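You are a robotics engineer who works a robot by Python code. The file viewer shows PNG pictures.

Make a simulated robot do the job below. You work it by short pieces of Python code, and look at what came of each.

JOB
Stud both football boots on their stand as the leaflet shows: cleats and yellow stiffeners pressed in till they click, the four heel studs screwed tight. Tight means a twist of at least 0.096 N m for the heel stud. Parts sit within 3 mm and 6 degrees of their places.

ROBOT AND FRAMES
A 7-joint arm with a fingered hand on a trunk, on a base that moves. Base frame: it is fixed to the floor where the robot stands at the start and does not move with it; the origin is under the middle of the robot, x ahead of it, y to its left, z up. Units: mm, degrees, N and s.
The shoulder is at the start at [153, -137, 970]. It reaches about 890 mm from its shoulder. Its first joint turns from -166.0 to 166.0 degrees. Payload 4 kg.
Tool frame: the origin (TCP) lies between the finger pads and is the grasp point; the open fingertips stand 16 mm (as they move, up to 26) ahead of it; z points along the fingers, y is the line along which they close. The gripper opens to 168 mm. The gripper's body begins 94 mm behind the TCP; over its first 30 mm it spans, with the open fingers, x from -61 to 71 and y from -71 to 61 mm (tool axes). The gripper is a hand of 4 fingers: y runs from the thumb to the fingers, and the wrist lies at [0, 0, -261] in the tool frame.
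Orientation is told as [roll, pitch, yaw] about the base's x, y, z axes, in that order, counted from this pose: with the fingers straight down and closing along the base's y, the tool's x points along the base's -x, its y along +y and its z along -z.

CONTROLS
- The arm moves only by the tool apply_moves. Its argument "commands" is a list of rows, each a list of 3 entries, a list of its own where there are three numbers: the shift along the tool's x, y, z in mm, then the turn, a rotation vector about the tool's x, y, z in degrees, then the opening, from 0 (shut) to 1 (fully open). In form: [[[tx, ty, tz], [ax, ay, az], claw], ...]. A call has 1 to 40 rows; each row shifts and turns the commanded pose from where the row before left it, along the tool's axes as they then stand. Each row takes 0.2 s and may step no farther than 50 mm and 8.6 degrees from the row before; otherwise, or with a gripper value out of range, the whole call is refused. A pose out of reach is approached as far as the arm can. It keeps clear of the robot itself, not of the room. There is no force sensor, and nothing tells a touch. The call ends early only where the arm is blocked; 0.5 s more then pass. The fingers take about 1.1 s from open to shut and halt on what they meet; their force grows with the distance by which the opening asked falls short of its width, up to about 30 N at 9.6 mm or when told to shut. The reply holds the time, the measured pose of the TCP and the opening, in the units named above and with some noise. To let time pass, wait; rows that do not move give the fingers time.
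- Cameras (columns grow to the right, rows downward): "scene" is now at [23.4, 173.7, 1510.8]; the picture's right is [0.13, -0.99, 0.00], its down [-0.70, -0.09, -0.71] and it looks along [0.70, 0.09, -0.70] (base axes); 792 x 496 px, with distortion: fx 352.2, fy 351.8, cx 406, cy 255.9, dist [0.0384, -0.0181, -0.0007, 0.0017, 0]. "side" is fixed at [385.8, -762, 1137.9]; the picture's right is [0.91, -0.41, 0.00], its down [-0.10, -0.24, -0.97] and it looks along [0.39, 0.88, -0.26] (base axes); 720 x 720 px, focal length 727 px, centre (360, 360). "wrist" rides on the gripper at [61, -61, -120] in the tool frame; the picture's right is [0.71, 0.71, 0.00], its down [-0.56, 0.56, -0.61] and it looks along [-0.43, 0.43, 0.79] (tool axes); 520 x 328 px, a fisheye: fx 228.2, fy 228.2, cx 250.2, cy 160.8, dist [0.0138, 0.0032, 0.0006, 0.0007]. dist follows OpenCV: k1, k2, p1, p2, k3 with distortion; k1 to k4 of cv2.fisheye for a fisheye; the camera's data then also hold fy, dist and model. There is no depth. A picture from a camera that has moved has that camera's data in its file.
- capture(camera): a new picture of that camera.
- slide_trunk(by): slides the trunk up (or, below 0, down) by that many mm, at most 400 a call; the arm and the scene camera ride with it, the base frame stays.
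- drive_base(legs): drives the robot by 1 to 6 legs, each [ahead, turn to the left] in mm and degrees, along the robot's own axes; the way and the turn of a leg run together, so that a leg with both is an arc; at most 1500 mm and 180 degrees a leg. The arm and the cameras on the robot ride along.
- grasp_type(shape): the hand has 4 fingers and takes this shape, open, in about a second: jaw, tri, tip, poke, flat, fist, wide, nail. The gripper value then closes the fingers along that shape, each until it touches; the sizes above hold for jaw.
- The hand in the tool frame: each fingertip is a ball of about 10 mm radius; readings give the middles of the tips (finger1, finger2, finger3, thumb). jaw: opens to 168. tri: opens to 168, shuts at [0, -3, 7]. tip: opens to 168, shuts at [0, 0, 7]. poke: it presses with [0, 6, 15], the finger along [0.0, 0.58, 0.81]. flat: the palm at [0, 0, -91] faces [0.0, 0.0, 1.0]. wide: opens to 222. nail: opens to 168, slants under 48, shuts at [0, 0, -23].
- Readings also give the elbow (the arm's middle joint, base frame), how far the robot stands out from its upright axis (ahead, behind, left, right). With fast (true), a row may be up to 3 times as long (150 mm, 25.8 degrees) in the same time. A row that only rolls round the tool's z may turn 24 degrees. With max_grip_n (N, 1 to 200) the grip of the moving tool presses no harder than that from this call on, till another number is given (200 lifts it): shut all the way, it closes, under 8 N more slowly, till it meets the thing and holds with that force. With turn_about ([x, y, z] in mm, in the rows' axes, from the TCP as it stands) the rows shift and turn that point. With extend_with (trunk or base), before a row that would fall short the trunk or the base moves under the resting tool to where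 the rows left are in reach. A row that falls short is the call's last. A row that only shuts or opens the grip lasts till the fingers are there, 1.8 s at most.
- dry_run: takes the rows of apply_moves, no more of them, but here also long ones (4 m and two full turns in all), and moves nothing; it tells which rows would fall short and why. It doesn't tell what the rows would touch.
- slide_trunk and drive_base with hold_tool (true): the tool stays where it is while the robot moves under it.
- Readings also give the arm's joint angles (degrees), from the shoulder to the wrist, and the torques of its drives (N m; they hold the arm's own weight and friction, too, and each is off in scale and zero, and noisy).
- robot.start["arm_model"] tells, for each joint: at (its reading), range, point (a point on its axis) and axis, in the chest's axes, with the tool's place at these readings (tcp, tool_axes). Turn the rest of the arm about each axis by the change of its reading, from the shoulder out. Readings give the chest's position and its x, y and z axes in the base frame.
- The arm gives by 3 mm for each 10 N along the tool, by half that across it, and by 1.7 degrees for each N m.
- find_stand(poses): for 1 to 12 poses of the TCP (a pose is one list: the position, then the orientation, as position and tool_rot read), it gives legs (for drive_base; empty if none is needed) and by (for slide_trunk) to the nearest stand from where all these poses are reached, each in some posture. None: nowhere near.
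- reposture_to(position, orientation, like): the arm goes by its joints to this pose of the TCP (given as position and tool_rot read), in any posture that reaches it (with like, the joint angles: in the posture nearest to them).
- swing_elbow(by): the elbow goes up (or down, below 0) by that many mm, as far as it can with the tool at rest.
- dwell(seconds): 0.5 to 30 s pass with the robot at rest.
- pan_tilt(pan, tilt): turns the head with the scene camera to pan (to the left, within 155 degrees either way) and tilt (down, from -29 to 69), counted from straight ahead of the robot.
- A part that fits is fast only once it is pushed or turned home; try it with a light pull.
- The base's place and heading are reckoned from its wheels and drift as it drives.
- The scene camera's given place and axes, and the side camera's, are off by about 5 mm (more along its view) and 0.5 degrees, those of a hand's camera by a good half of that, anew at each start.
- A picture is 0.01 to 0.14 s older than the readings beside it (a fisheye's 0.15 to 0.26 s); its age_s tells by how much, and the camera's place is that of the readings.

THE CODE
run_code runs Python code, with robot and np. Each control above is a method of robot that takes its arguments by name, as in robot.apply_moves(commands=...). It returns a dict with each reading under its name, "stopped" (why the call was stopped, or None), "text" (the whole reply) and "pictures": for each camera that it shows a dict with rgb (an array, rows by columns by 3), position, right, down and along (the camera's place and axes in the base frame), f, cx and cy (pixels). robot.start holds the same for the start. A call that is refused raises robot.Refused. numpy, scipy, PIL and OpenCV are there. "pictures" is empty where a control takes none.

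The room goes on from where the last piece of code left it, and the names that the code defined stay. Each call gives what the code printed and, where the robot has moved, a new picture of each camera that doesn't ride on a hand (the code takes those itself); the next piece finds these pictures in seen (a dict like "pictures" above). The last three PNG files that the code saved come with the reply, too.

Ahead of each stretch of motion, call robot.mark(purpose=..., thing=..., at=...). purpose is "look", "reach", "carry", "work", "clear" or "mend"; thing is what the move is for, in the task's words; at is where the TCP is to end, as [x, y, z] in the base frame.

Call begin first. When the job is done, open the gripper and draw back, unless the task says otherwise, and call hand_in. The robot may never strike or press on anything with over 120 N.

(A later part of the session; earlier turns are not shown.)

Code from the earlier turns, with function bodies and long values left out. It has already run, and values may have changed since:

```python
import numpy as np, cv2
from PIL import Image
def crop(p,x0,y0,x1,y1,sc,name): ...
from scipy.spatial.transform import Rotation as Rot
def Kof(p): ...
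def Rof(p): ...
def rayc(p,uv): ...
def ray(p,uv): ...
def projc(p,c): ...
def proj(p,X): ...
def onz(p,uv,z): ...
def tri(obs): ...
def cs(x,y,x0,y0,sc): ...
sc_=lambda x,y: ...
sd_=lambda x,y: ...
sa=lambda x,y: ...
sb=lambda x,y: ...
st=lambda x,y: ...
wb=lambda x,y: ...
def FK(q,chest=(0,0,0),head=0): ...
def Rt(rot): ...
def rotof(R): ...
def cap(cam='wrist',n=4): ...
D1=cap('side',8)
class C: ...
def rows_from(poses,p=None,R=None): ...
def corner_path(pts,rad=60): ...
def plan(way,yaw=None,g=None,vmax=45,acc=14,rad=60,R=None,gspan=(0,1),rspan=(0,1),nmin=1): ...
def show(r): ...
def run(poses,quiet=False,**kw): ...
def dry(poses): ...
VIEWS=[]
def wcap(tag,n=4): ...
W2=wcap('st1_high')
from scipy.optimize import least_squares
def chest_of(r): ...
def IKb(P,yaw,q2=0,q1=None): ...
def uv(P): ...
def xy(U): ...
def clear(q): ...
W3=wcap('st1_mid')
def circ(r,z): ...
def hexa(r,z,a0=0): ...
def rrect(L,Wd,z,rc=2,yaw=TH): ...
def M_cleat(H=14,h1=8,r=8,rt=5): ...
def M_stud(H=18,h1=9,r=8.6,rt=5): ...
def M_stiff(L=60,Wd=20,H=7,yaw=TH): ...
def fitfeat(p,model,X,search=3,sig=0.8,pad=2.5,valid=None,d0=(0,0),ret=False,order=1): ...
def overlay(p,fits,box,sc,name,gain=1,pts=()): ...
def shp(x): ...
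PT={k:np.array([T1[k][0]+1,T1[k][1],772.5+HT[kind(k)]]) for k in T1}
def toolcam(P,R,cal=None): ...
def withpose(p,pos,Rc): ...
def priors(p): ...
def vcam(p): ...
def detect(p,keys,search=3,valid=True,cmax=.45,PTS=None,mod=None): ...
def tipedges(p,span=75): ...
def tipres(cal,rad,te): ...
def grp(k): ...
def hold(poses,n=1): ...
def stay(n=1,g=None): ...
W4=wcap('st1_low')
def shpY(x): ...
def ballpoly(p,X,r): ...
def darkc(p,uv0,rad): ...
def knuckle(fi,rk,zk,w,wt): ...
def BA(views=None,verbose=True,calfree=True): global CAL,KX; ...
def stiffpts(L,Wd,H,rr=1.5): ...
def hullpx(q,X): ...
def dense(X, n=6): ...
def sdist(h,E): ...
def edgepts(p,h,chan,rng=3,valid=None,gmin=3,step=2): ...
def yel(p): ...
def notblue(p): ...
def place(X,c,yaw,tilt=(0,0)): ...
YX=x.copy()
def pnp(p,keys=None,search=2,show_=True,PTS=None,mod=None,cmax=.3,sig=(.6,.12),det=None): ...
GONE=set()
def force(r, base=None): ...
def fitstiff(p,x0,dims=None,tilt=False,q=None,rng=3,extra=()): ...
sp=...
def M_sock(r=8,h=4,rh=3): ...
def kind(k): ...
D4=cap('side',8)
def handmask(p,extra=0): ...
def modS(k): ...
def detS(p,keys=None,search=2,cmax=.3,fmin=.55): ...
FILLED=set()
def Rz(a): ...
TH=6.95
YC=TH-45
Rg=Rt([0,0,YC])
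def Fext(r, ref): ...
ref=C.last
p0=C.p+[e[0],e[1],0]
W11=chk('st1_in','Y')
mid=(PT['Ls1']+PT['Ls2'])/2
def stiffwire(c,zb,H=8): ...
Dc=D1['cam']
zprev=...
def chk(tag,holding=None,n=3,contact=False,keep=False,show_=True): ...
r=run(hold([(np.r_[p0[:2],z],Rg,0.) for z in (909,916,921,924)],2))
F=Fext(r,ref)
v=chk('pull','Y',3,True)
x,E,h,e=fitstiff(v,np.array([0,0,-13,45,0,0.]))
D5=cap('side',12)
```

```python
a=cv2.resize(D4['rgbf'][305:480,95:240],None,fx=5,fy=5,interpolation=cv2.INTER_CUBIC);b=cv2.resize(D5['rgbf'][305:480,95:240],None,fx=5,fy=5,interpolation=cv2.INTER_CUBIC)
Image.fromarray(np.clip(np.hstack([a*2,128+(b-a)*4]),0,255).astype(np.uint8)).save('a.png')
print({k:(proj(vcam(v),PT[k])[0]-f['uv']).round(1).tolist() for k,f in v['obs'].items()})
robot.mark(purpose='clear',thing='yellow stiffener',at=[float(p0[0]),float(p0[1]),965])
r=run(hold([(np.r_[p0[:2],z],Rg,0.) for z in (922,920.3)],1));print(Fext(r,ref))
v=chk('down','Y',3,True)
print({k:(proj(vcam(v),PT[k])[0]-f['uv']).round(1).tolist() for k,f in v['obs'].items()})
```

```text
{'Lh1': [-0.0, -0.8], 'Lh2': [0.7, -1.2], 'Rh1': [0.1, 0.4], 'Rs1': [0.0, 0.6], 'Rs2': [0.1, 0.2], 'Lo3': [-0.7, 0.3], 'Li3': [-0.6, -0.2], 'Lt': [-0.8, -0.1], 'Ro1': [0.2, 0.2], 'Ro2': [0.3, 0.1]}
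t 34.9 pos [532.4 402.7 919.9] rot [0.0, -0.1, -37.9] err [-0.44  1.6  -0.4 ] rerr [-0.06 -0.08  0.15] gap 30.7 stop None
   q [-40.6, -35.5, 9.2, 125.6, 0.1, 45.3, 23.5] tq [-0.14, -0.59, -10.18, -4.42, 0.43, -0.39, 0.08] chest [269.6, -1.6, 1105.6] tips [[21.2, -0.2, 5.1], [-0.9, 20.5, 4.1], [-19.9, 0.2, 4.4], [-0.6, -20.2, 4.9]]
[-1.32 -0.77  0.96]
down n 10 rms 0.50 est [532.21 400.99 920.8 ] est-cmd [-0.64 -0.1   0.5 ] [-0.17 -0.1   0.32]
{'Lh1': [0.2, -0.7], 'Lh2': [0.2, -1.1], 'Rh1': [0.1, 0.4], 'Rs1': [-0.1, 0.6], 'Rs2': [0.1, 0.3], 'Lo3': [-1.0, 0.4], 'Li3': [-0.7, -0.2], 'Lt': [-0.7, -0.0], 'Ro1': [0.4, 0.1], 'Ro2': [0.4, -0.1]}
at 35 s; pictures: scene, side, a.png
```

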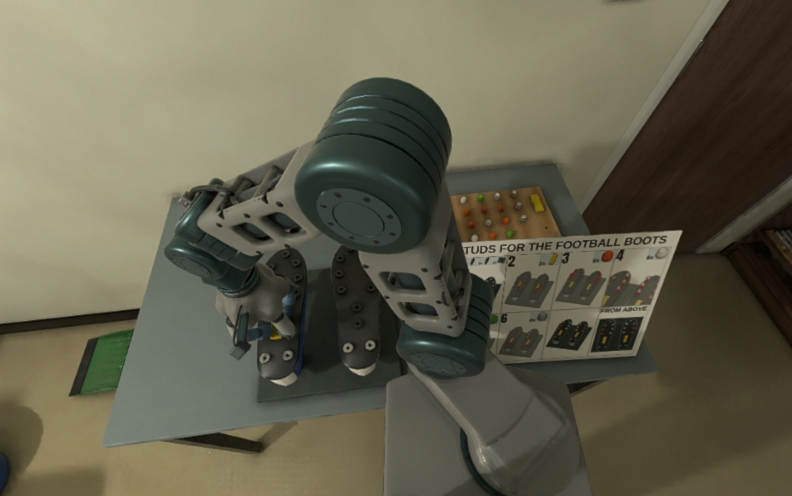

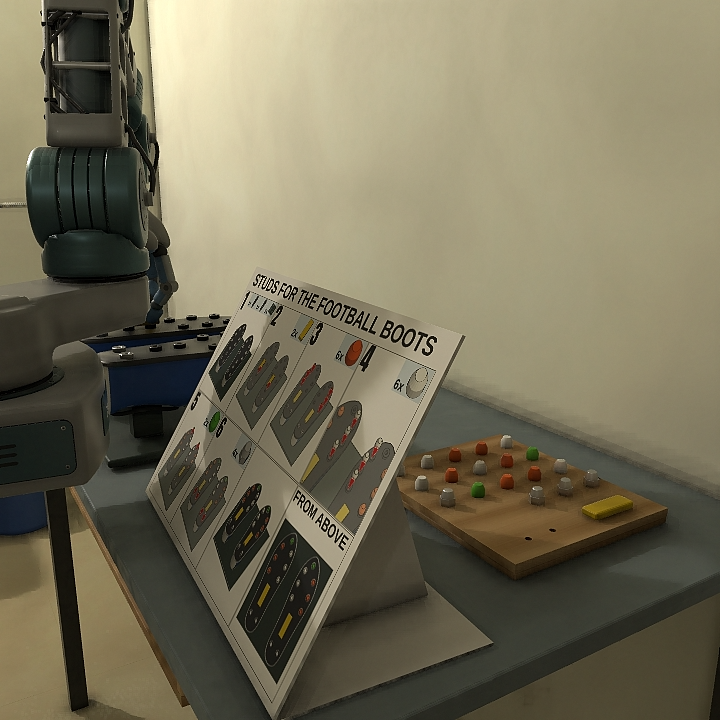

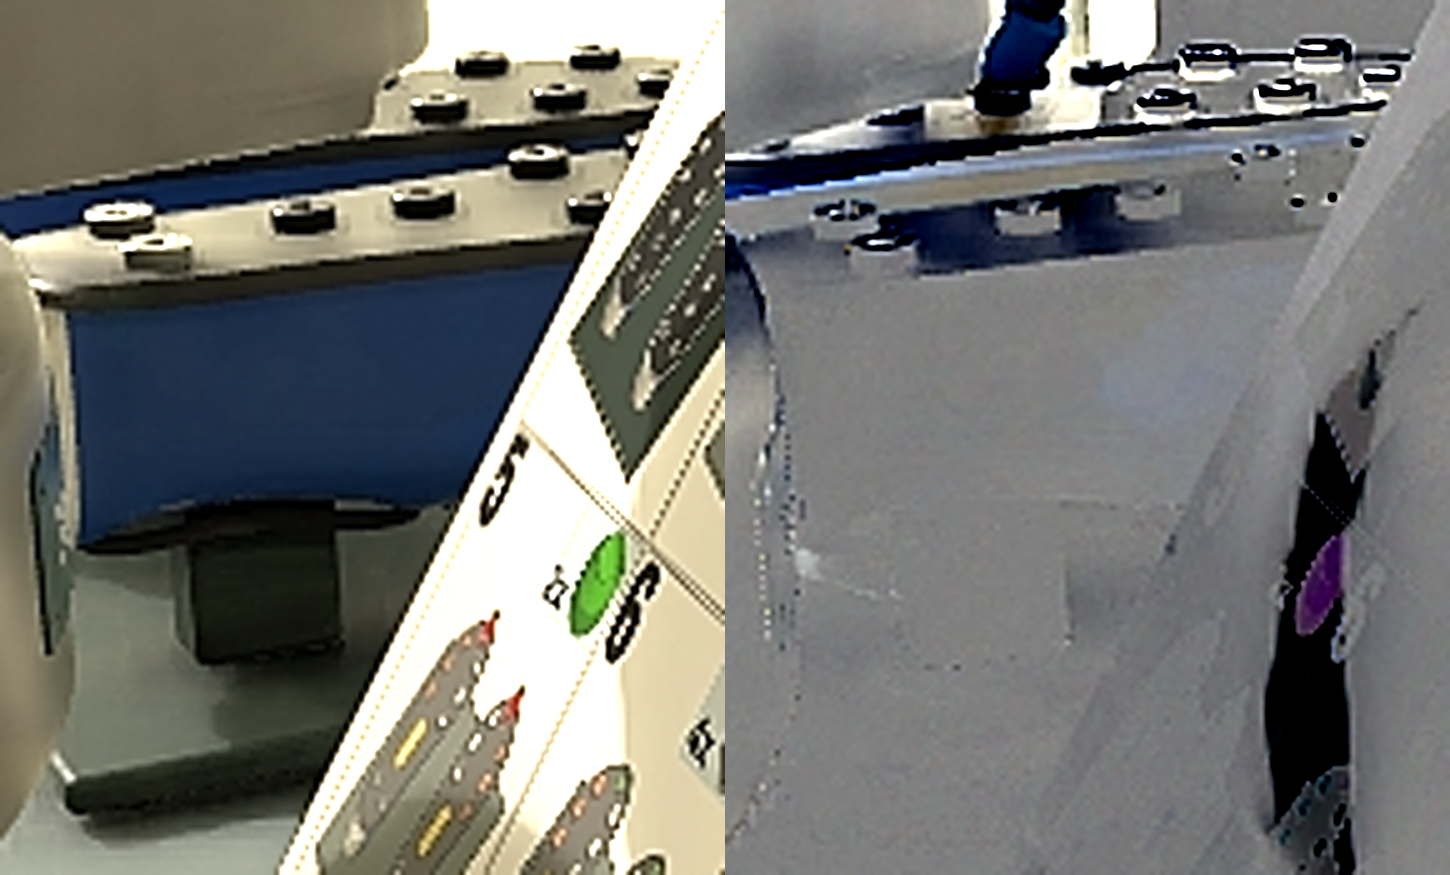

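```python
FILLED|={'Ls1','Ls2'}
robot.mark(purpose='clear',thing='yellow stiffener',at=xy([640,320,970]).tolist())
r=run(stay(1,.31)+stay(1,.31),quiet=True)
r=run(hold(plan([C.p+[0,0,28],xy([640,320,970])],vmax=30,acc=8,rad=25),2))
v=chk('after1',None,4,keep=True)
print({k:(proj(vcam(v),PT[k])[0]-f['uv']).round(1).tolist() for k,f in v['obs'].items()})
overlay(v,v['obs'].values(),(0,0,520,260),3,'a.png',gain=1.3)
D6=cap('side',8);overlay(D6,[[proj(Dc,m) for m in stiffwire(mid,897.1)]+[proj(Dc,circ(8.7,0)+PT[k]) for k in('Ls1','Ls2','Lo1','Lo2','Li1')]],(118,305,218,345),15,'b.png',gain=2)
```

```text
t 37.8 pos [594.  399.3 969.2] rot [0.0, -0.2, -38.0] err [-0.15  0.57 -0.8 ] rerr [-0.12 -0.16  0.05] gap 52.5 stop None
   q [-35.9, -31.6, 8.1, 115.7, 0.1, 56.2, 15.0] tq [-0.77, -0.9, -10.68, -4.75, 0.12, -0.1, 0.06] chest [269.8, -1.5, 1105.6] tips [[35.8, -0.3, 6.4], [0.2, 36.2, 6.2], [-36.6, 0.0, 6.5], [0.4, -35.6, 7.6]]
after1 n 8 rms 0.23 est [593.68 398.16 967.83] est-cmd [-0.47 -0.57 -2.17] [-0.07 -0.04  0.06]
{'Rs1': [0.2, -0.1], 'Rs2': [-0.1, 0.1], 'Lo2': [0.1, 0.0], 'Li2': [-0.1, -0.4], 'Li3': [-0.1, -0.2], 'Lt': [-0.3, 0.1], 'Ro1': [-0.1, 0.6], 'Ro2': [0.3, -0.1]}
at 38 s; pictures: scene, side, a.png, b.png
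```

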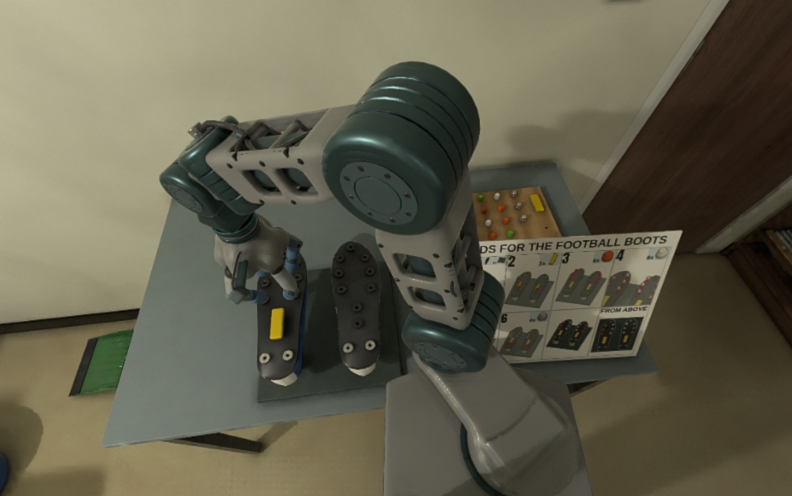

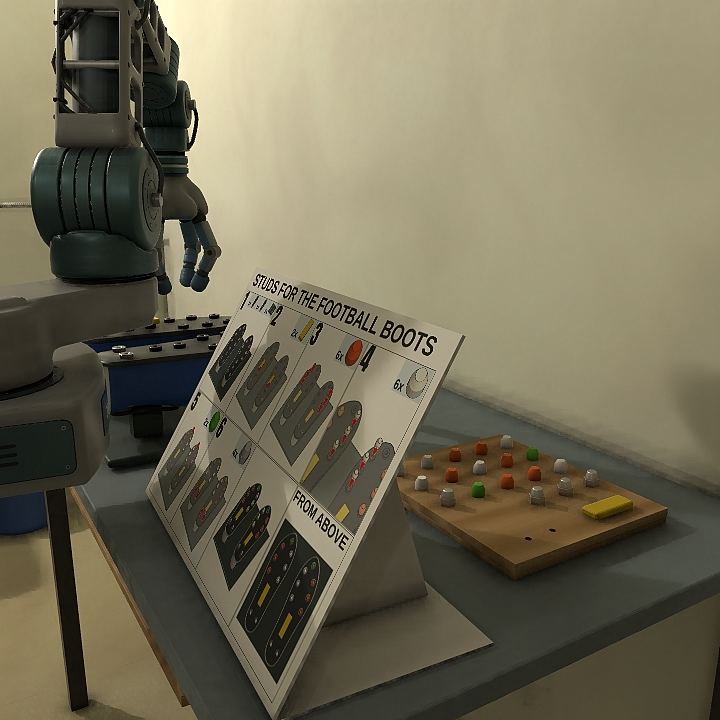

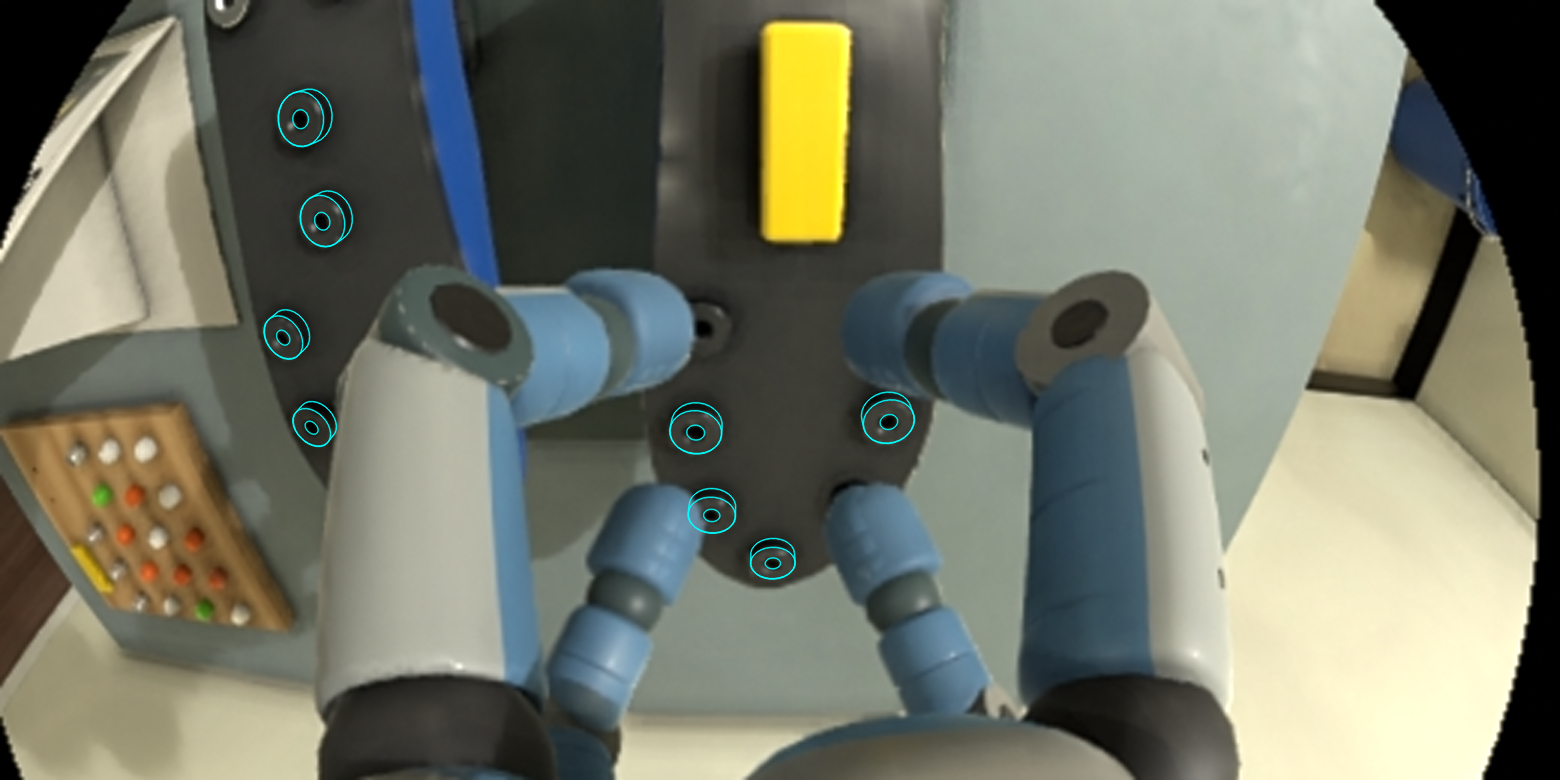

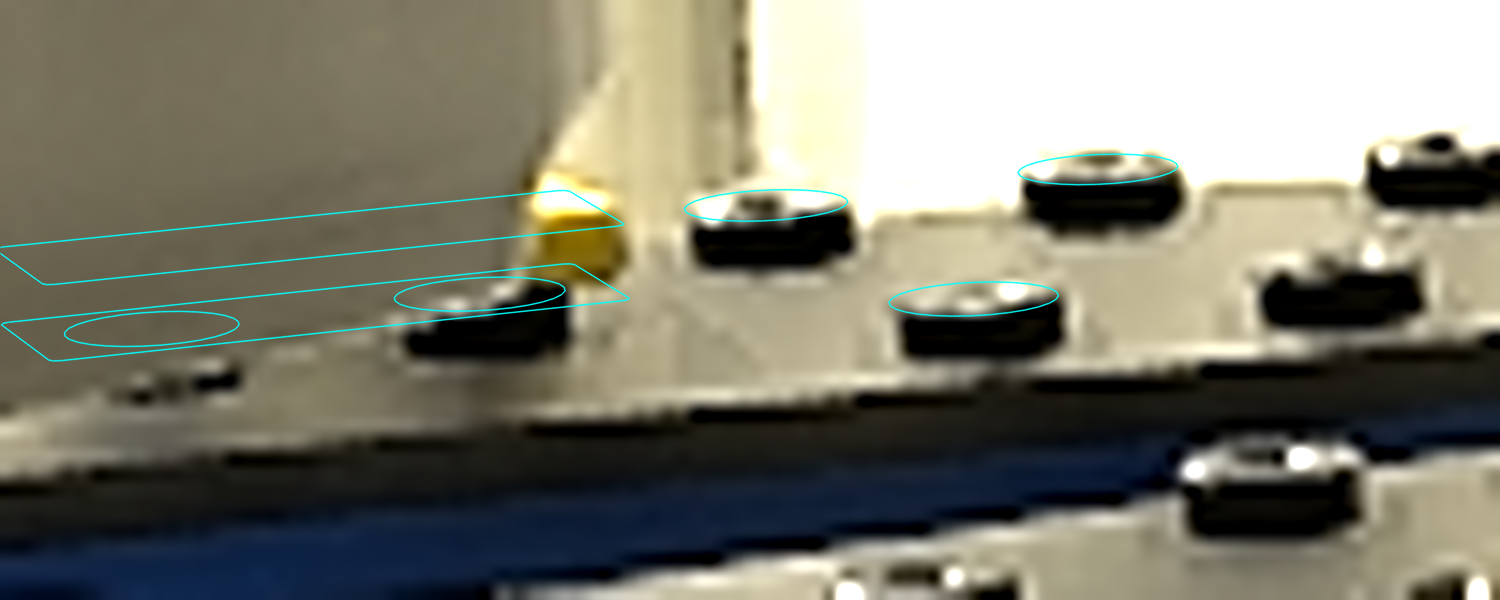

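```python
VIEWS[:]=[v for v in VIEWS if v['tag'] not in('after1',)]
vs=[(W2,vcam(W2)),(W3,vcam(W3)),(W4,vcam(W4)),(D1,D1['cam'])]
def fitY(vs,x):
    X=dense(stiffpts(*YX[4:]));x=np.array(x,float)
    for it in range(2):
        Es=[edgepts(p,hullpx(q,place(X,x[:3],x[3])),yel(p),valid=notblue(p)) for p,q in vs]
        fr=lambda x:np.concatenate([sdist(hullpx(q,place(X,x[:3],x[3])),E) for (p,q),E in zip(vs,Es)])
        x=least_squares(fr,x,loss='soft_l1',f_scale=.3).x
    return x
y1=fitY(vs,np.r_[PT['Y1'],TH]);y2=fitY(vs,np.r_[PT['Y2'],TH]);print(y1,y2)
robot.mark(purpose='reach',thing='yellow stiffener',at=[float(y2[0]),float(y2[1]),795])
r=run(hold(plan([xy([790,80,975]),[y2[0]-5,y2[1]+25,890],[y2[0],y2[1],806]],vmax=48,acc=12,rad=110),2));print(clear(r['joint angles']))
v=wcap('st2_hover');pnp(v)
x,E,h,e=fitstiff(v,np.r_[y2[:3],TH,0,0],q=vcam(v));print(x,e)
overlay(v,list(v['obs'].values())+[[h]],(70,0,520,280),3,'a.png',gain=1.3)
```

```text
[ 834.14 -224.71  784.23    7.71] [ 933.71 -211.57  784.1     7.55]
t 42.3 pos [ 933.5 -210.2  805.2] rot [0.1, -0.2, -37.9] err [-0.21  1.37 -0.8 ] rerr [-0.04 -0.22  0.15] gap 52.5 stop None
   q [23.8, -7.0, 54.4, 76.8, 0.0, 48.7, -69.3] tq [0.07, -0.52, -17.65, -4.49, 0.14, -0.09, -0.01] chest [269.9, -1.7, 1105.6] tips [[35.8, -0.3, 6.4], [0.2, 36.2, 6.2], [-36.6, 0.0, 6.5], [0.4, -35.6, 7.6]]
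{'l1': 85, 'sh': 105, 'up': 100, 'el': 151, 'fo': 144, 'wr': 170, 'hand': 220, 'palm': 190, 'cam': 161}
st2_hover n 8 rms 0.24 est [ 933.88 -211.11  805.87] est-cmd [ 0.17  0.46 -0.13] [-0.13 -0.03  0.06]
[ 933.16 -212.18  784.39    8.07    0.      0.  ] 0.24043603061481608
at 42 s; pictures: scene, side, a.png
```

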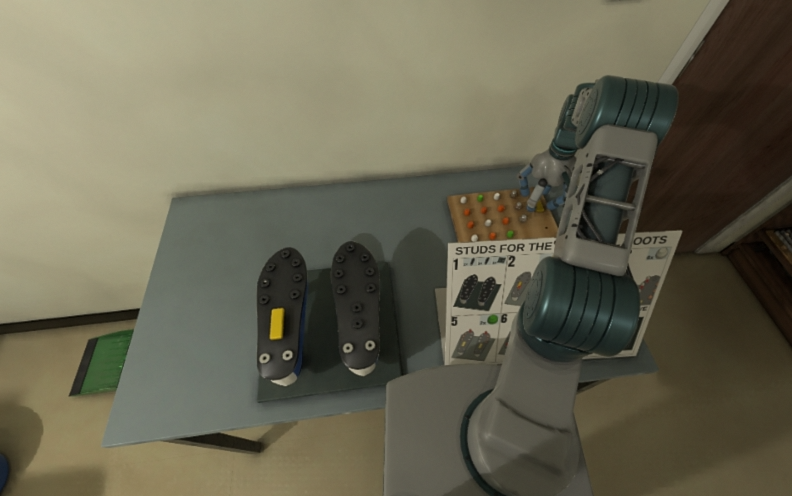

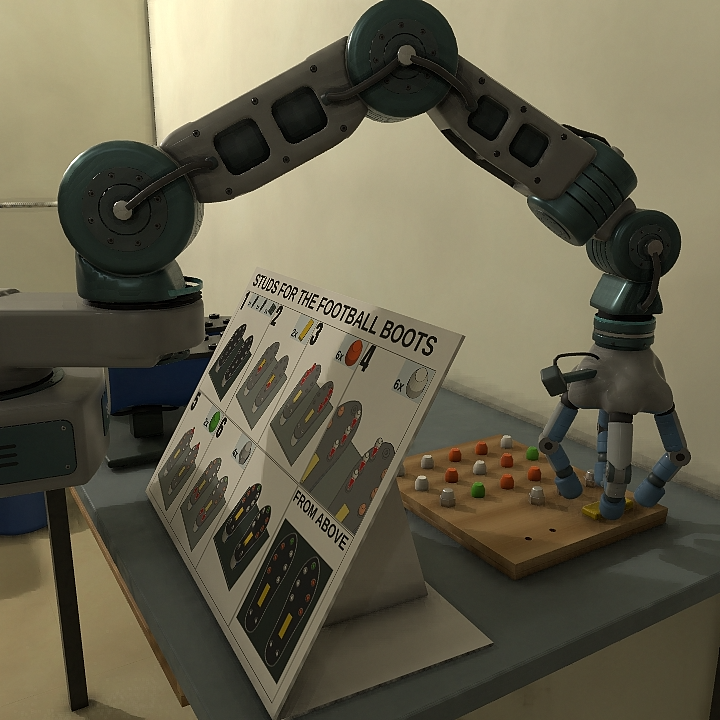

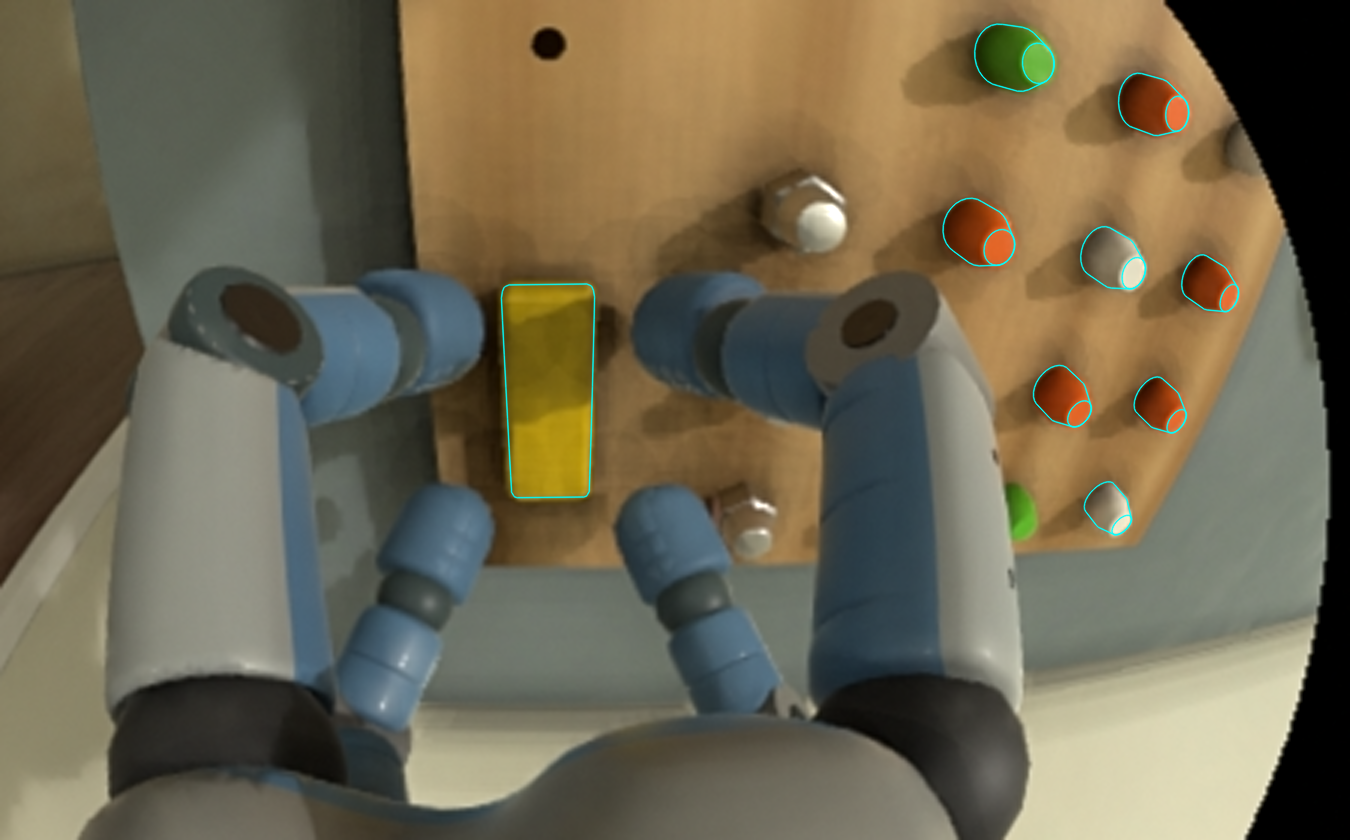

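```python
vh=np.array([-np.sin(np.radians(7.3)),np.cos(np.radians(7.3)),0]);uh=np.array([vh[1],-vh[0],0])
d=x[:3]-1.0*vh-v['est'][0];p0=C.p+[d[0],d[1],0];Rg2=Rt([0,0,-37.4])
robot.mark(purpose='reach',thing='yellow stiffener',at=[float(p0[0]),float(p0[1]),795])
r=run([(np.r_[p0[:2],z],Rg2,.31) for z in (802,797.5,795)]+[(np.r_[p0[:2],795],Rg2,0.)]*4,max_grip_n=6)
v=wcap('st2_grip');pnp(v);x,E,h,e=fitstiff(v,np.array([0,0,-11,45,0,0.]));print(x);G2=(v,x)
overlay(v,[[h]],(200,80,310,200),8,'a.png',gain=1.3)
```

```text
t 44.4 pos [ 933.2 -213.4  796. ] rot [0.1, -0.2, -37.4] err [0.08 0.23 1.  ] rerr [-0.04 -0.22  0.  ] gap 34.8 stop None
   q [24.0, -6.9, 55.9, 76.4, 0.0, 47.6, -70.1] tq [-0.31, -0.36, -17.09, -4.23, 0.06, 0.26, 0.05] chest [269.9, -1.7, 1105.5] tips [[26.8, 0.1, 6.3], [0.0, 26.6, 6.0], [-25.0, 0.1, 6.9], [-0.8, -25.3, 6.2]]
st2_grip n 9 rms 0.24 est [ 933.98 -213.84  795.97] est-cmd [ 0.87 -0.2   0.97] [-0.07 -0.13 -0.09]
[ -1.73   0.23 -11.83  45.07   0.     0.  ]
at 44 s; pictures: scene, side, a.png
```

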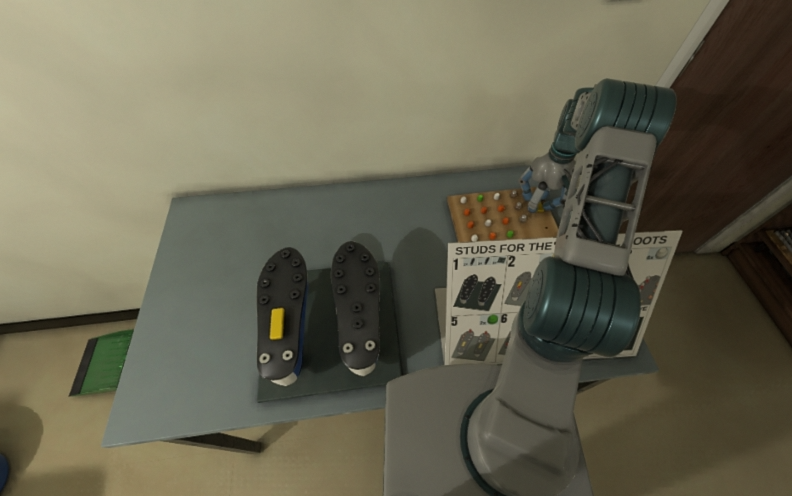

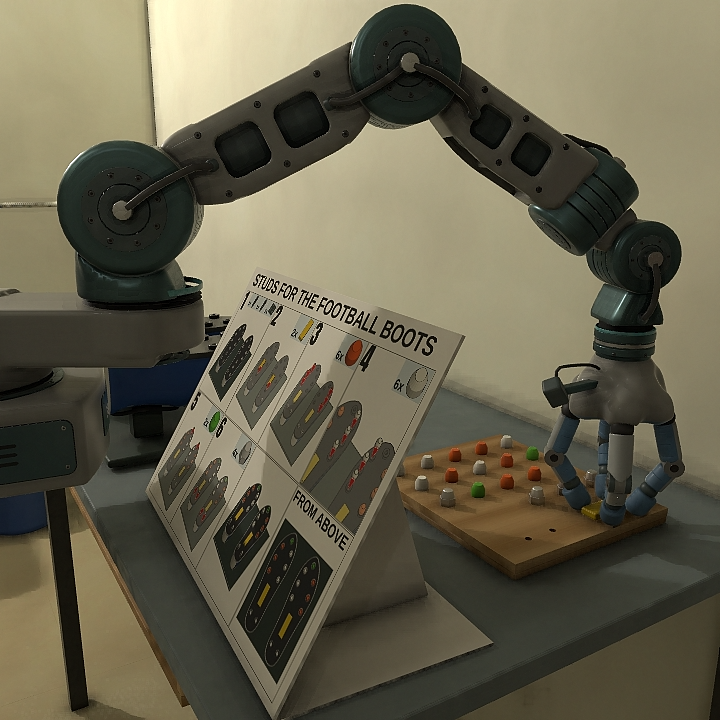

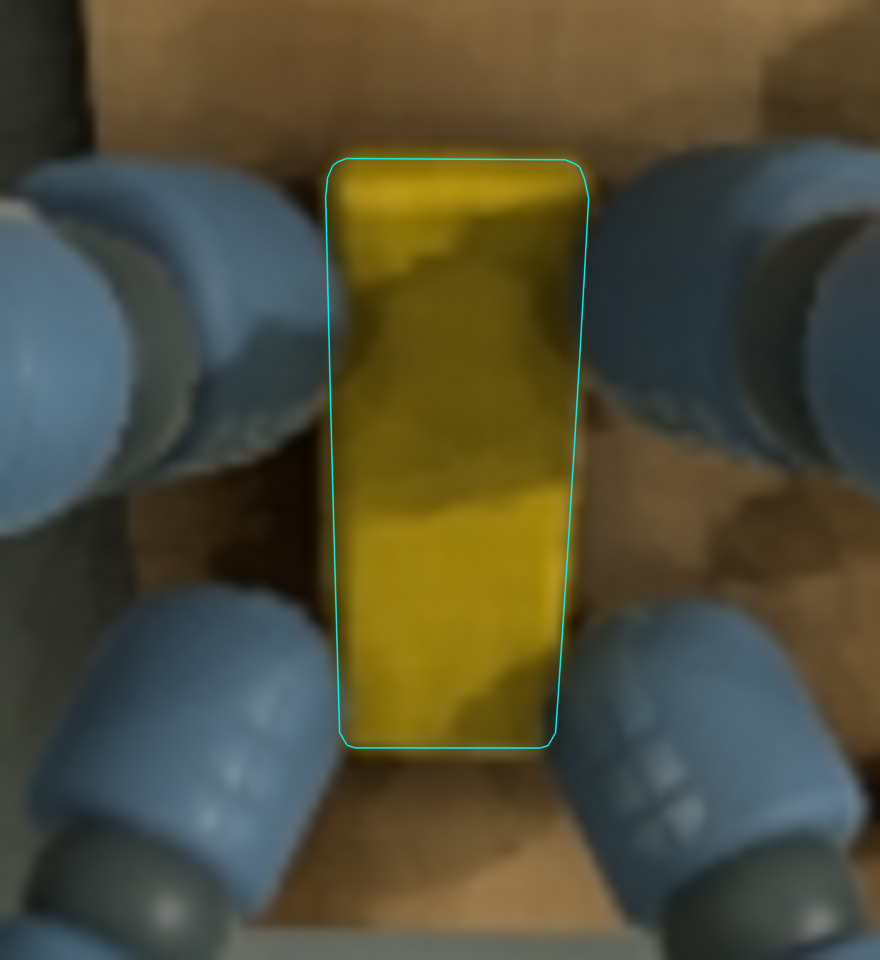

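```python
GONE.add('Y2')
robot.mark(purpose='carry',thing='yellow stiffener',at=[551,252,921])
r=run(hold([(np.r_[p0[:2],z],Rg2,0.) for z in (798,804,812,822,830)],2))
v=wcap('st2_lift');pnp(v);x,E,h,e=fitstiff(v,np.array([-1,0,-12,45,0,0.]));print(x);L2=(v,x)
overlay(v,[[h]],(200,60,310,200),7,'a.png',gain=1.3)
D3=cap('side',6);overlay(D3,[],(550,440,680,540),10,'b.png',gain=1.6)
```

```text
t 46.0 pos [ 933.8 -213.1  828.7] rot [0.0, -0.1, -37.4] err [ 0.68  0.53 -1.3 ] rerr [-0.06 -0.08  0.  ] gap 34.6 stop None
   q [24.0, -6.9, 51.3, 77.2, 0.0, 51.4, -70.1] tq [-0.48, -0.57, -17.54, -5.05, 0.02, 0.07, 0.03] chest [270.0, -1.8, 1105.6] tips [[26.8, 0.1, 6.3], [0.0, 26.6, 6.0], [-25.0, 0.1, 6.9], [-0.8, -25.3, 6.2]]
st2_lift n 9 rms 0.26 est [ 933.78 -213.51  829.89] est-cmd [ 0.66  0.12 -0.11] [-0.09  0.01 -0.07]
[ -2.31  -0.33 -10.05  44.48   0.     0.  ]
at 46 s; pictures: scene, side, a.png, b.png
```

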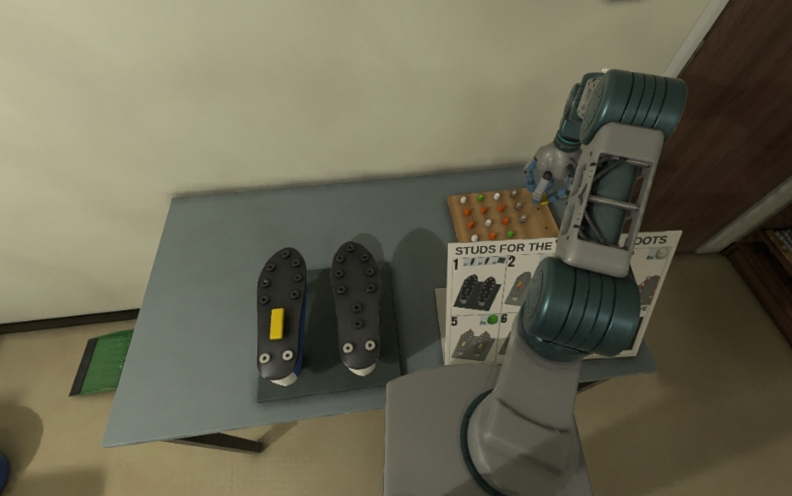

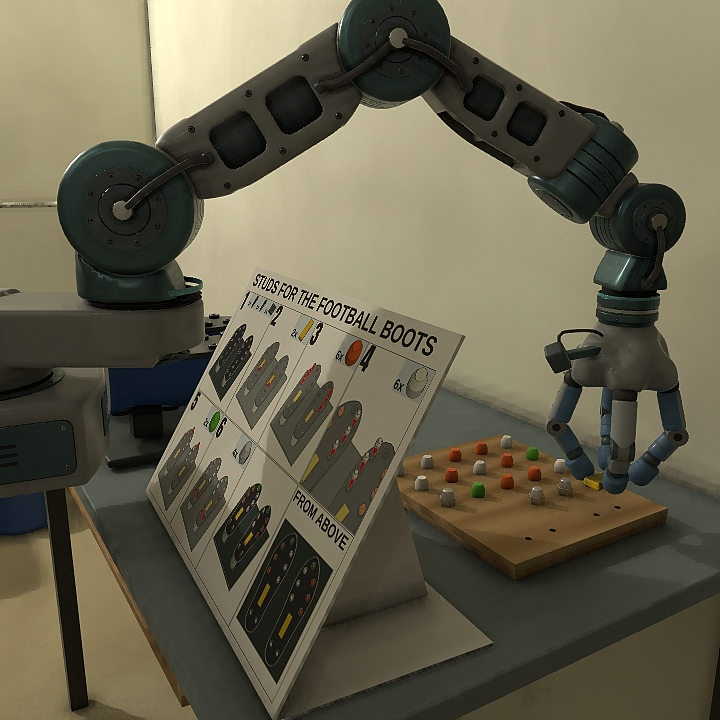

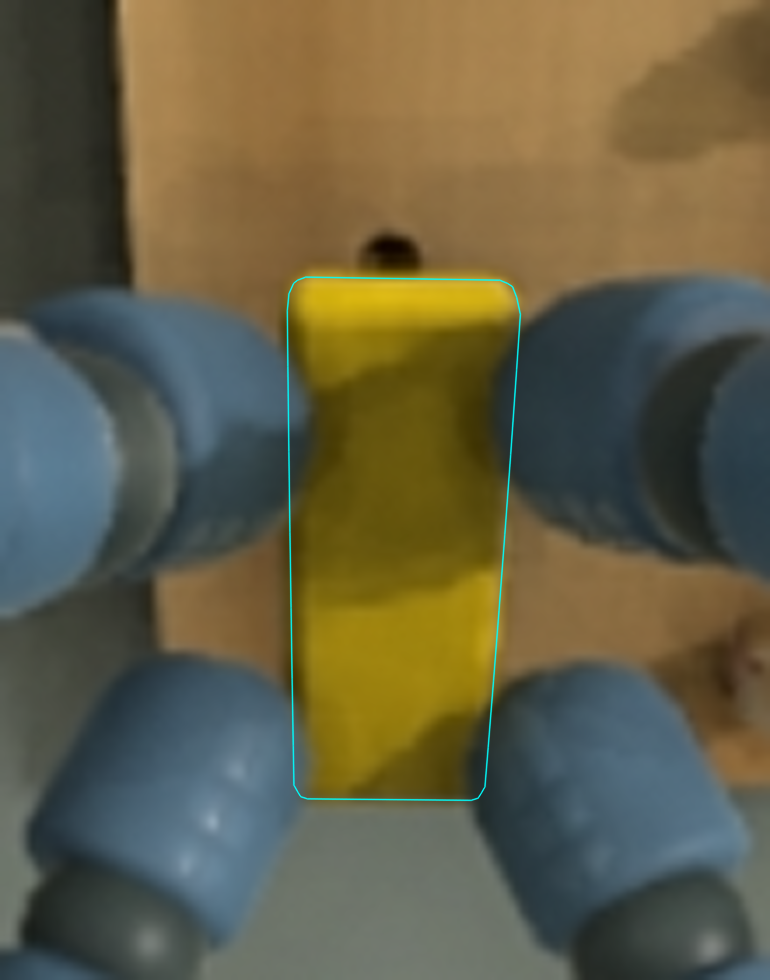

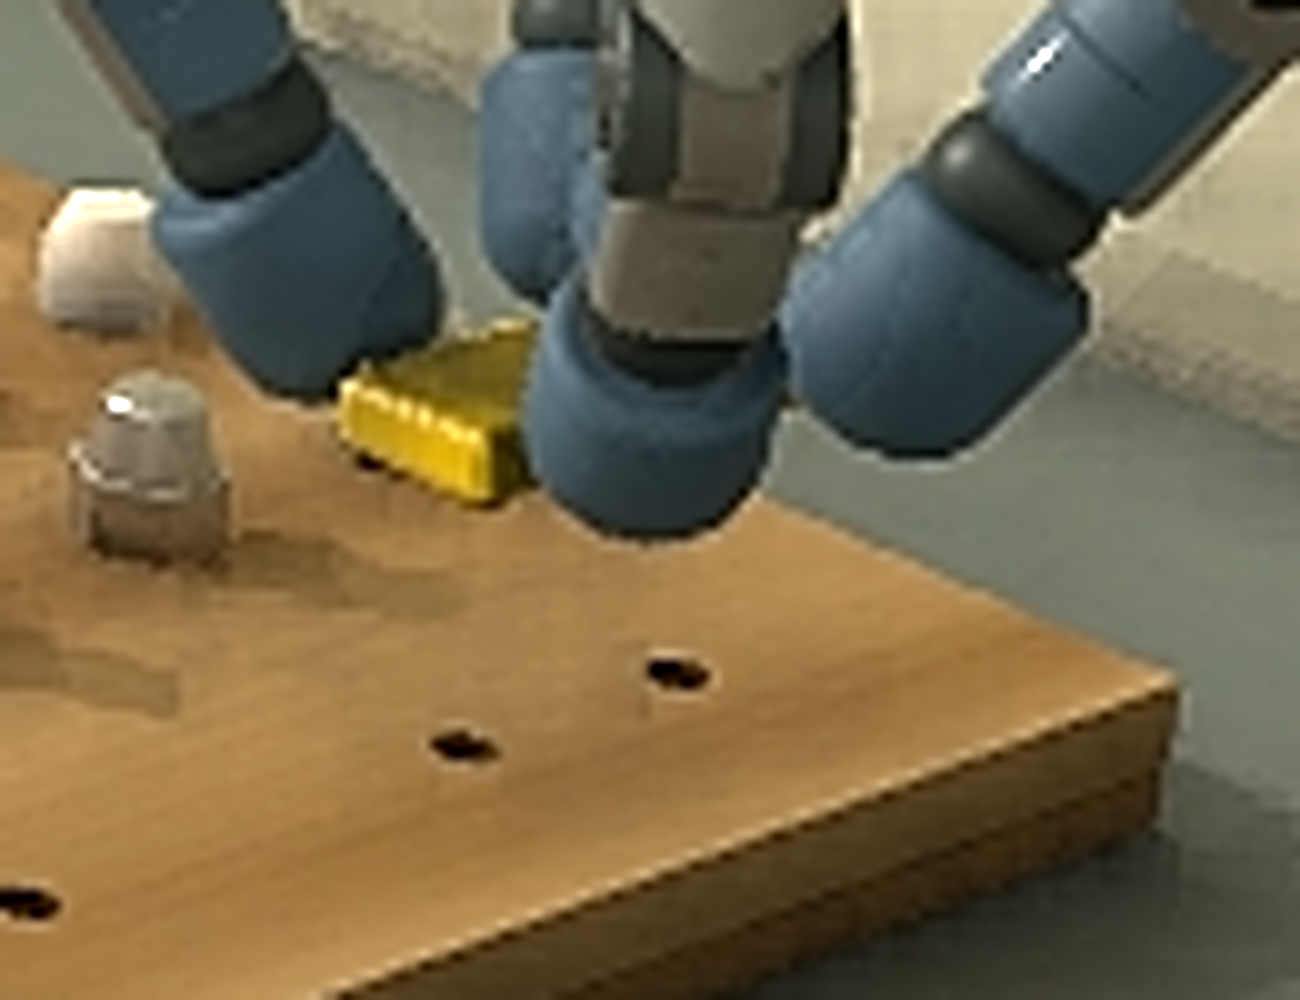

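```python
hs2=[onz(D1['cam'],darkc(D3,u,2.5),775.5)[0] for u in (cs(464,746,550,440,10),cs(678,673,550,440,10))]
m2=np.mean(hs2,0)+[-.6,-1.1,0];print(m2,Rz(37.4)@(m2-G2[0]['est'][0]))
PT0={k:PT[k].copy() for k in sp}
BC={b:np.mean([PT0[k] for k in sp if k[0]==b],0) for b in 'LR'}
BO={'L':np.zeros(3),'R':np.zeros(3)}   # dx, dy, dyaw of each boot
def bootpt(k,bo=None):
    o=(bo or BO)[k[0]];return BC[k[0]]+Rz(o[2])@(PT0[k]-BC[k[0]])+[o[0],o[1],0]
def pnp2(p,target=None,show_=True,sig=(.7,.12),bs=(.6,.25),upd=True):
    ob=p['obs'];P0,R0_=priors(p);ks=list(ob);U=np.array([f['uv'] for f in ob.values()]).reshape(-1,2);sg=np.array([f.get('s',.3) for f in ob.values()])[:,None]
    dz=np.array([[0,0,f.get('dz',0)] for f in ob.values()]).reshape(-1,3)
    def un(d): return P0+d[:3],Rot.from_rotvec(np.radians(d[3:6])).as_matrix()@R0_,{'L':BO['L']+d[6:9],'R':BO['R']+d[9:12]}
    def f(d):
        P,R,bo=un(d);pos,Rc=toolcam(P,R);X=np.array([bootpt(k,bo) for k in ks]).reshape(-1,3)+dz
        return np.r_[((projc(p,(X-pos)@Rc.T)-U)/sg).ravel(),d[:3]/sig[0],d[3:6]/sig[1],d[6:9]/[bs[0],bs[0],bs[1]],d[9:12]/[bs[0],bs[0],bs[1]]]
    o=least_squares(f,np.zeros(12),loss='soft_l1',f_scale=2);P,R,bo=un(o.x);p['est']=(P,R);p['bo']=bo
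    e=f(o.x)[:-12].reshape(-1,2)*sg;p['res']=dict(zip(ks,e.round(1).tolist()));out=''
    if target:
        g=lambda d:np.mean([bootpt(k,un(d)[2]) for k in target],0)-un(d)[0]
        J=np.array([(g(o.x+1e-3*np.eye(12)[i])-g(o.x))/1e-3 for i in range(12)]).T;cov=J@np.linalg.inv(o.jac.T@o.jac)@J.T
        p['rel']=g(o.x);p['relsd']=np.sqrt(np.diag(cov));out='rel %s sd %s'%(p['rel'],p['relsd'])
    if upd:
        BO.update(bo)
        for k in sp: PT[k]=bootpt(k)
    if show_: print(p['tag'],'n',len(ob),'rms %.2f'%np.sqrt((e**2).mean()),'est',P,'est-cmd',P-p['cp'],Rot.from_matrix(R@p['cR'].T).as_rotvec(degrees=True),'boots',bo['L'],bo['R'],out)
    return p
def chk(tag,holding=None,n=3,contact=False,target=None,show_=True):
    v=wcap(tag,n);VIEWS.pop();v['holding']=holding;v['nocmd']=contact;sg=(1.0,.18) if contact else (.7,.12)
    v['obs']=detS(v,search=2);pnp2(v,show_=False,sig=sg,upd=False)
    v['obs']=detS(v,search=1);pnp2(v,target,show_=show_,sig=sg,upd=not contact);BV.append(v);return v
BV=[]
off=np.array([-1.6,0.3,0])
tgt=(PT['Rs1']+PT['Rs2'])/2-Rz(YC)@off
Pp=hold(plan([[928,-190,900],xy([780,70,975]),xy([640,180,970]),[tgt[0]+3,tgt[1],950],[tgt[0],tgt[1],928]],yaw=YC,vmax=45,acc=9,rad=80),3)
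dry(Pp+[(np.r_[tgt[:2],905],Rg,0.)]);print(len(Pp))
```

```text
[ 933.59 -212.41  775.5 ] [ -1.18   0.89 -20.47]
every row is in reach
fingertips at the last pose, as now bent (base frame): [[531.0, 269.0, 899.0], [568.0, 273.0, 899.0], [572.0, 237.0, 899.0], [537.0, 233.0, 899.0]]
23
at 46 s; pictures: scene, side
```

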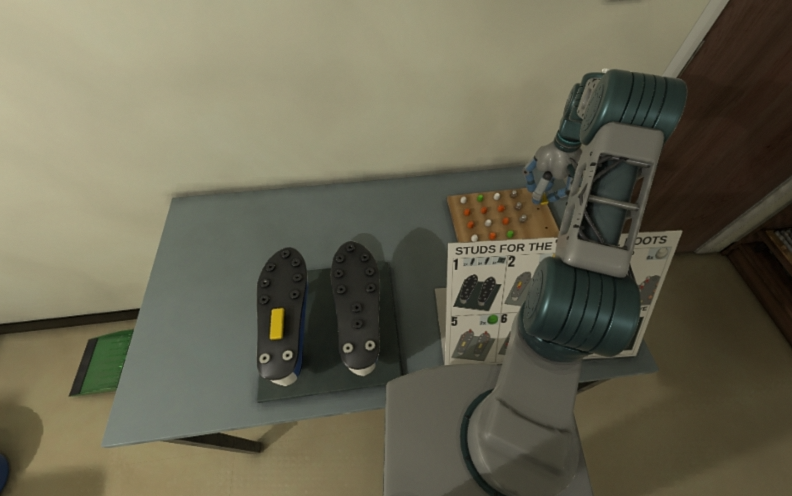

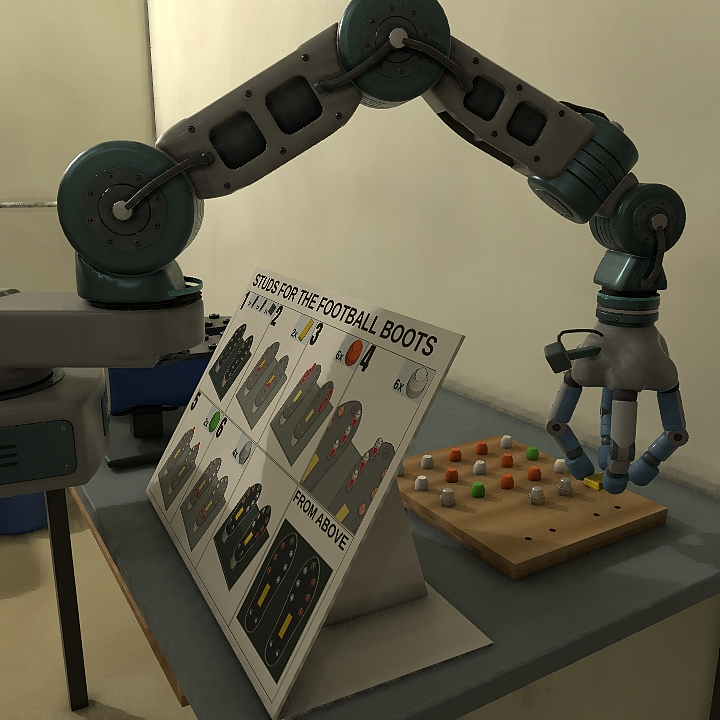

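```python
off=np.array([-1.45,0.55,0])
robot.mark(purpose='carry',thing='yellow stiffener',at=[float(tgt[0]),float(tgt[1]),917])
r=run(Pp);print(clear(r['joint angles']));ref=r
v=chk('st2_hover','Y',4,target=['Rs1','Rs2']);print(v['res'])
x,E,h,e=fitstiff(v,np.array([-1,0,-12,45,0,0.]));print(x)
overlay(v,list(v['obs'].values())+[[h]],(0,0,520,260),3,'a.png',gain=1.3)
D5=cap('side',6);overlay(D5,[],(100,290,240,370),10,'c.png',gain=1.5)
```

```text
t 50.7 pos [552.2 250.5 927.4] rot [-0.2, -0.1, -38.1] err [ 0.07 -1.51 -0.6 ] rerr [-0.22  0.04 -0.05] gap 32.4 stop None
   q [-18.8, -53.7, -10.9, 146.6, 0.0, 44.4, 20.1] tq [0.17, -0.34, -5.61, -4.3, -0.09, 0.0, 0.0] chest [269.9, -1.6, 1105.4] tips [[21.9, -0.2, 4.8], [-0.2, 24.9, 6.2], [-25.0, 0.1, 6.9], [0.4, -21.5, 4.7]]
{'l1': 66, 'sh': 69, 'up': 113, 'el': 309, 'fo': 213, 'wr': 184, 'hand': 144, 'palm': 79, 'cam': 196}
st2_hover n 8 rms 0.13 est [551.69 250.92 927.25] est-cmd [-0.44 -1.09 -0.75] [-0.13  0.04 -0.03] boots [0.5  1.02 0.12] [-0.2  -0.57  0.13] rel [ -0.82   1.61 -30.16] sd [0.16 0.14 0.34]
{'Lh1': [0.0, -0.1], 'Lh2': [0.1, -0.2], 'Rh1': [0.1, 0.1], 'Rh2': [-0.0, -0.0], 'Lo1': [-0.3, 0.2], 'Ri3': [-0.0, -0.1], 'Ro3': [-0.0, -0.0], 'Rt': [0.1, -0.1]}
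[-4.1  -3.24 -5.91 46.51  0.    0.  ]
at 51 s; pictures: scene, side, a.png, c.png
```

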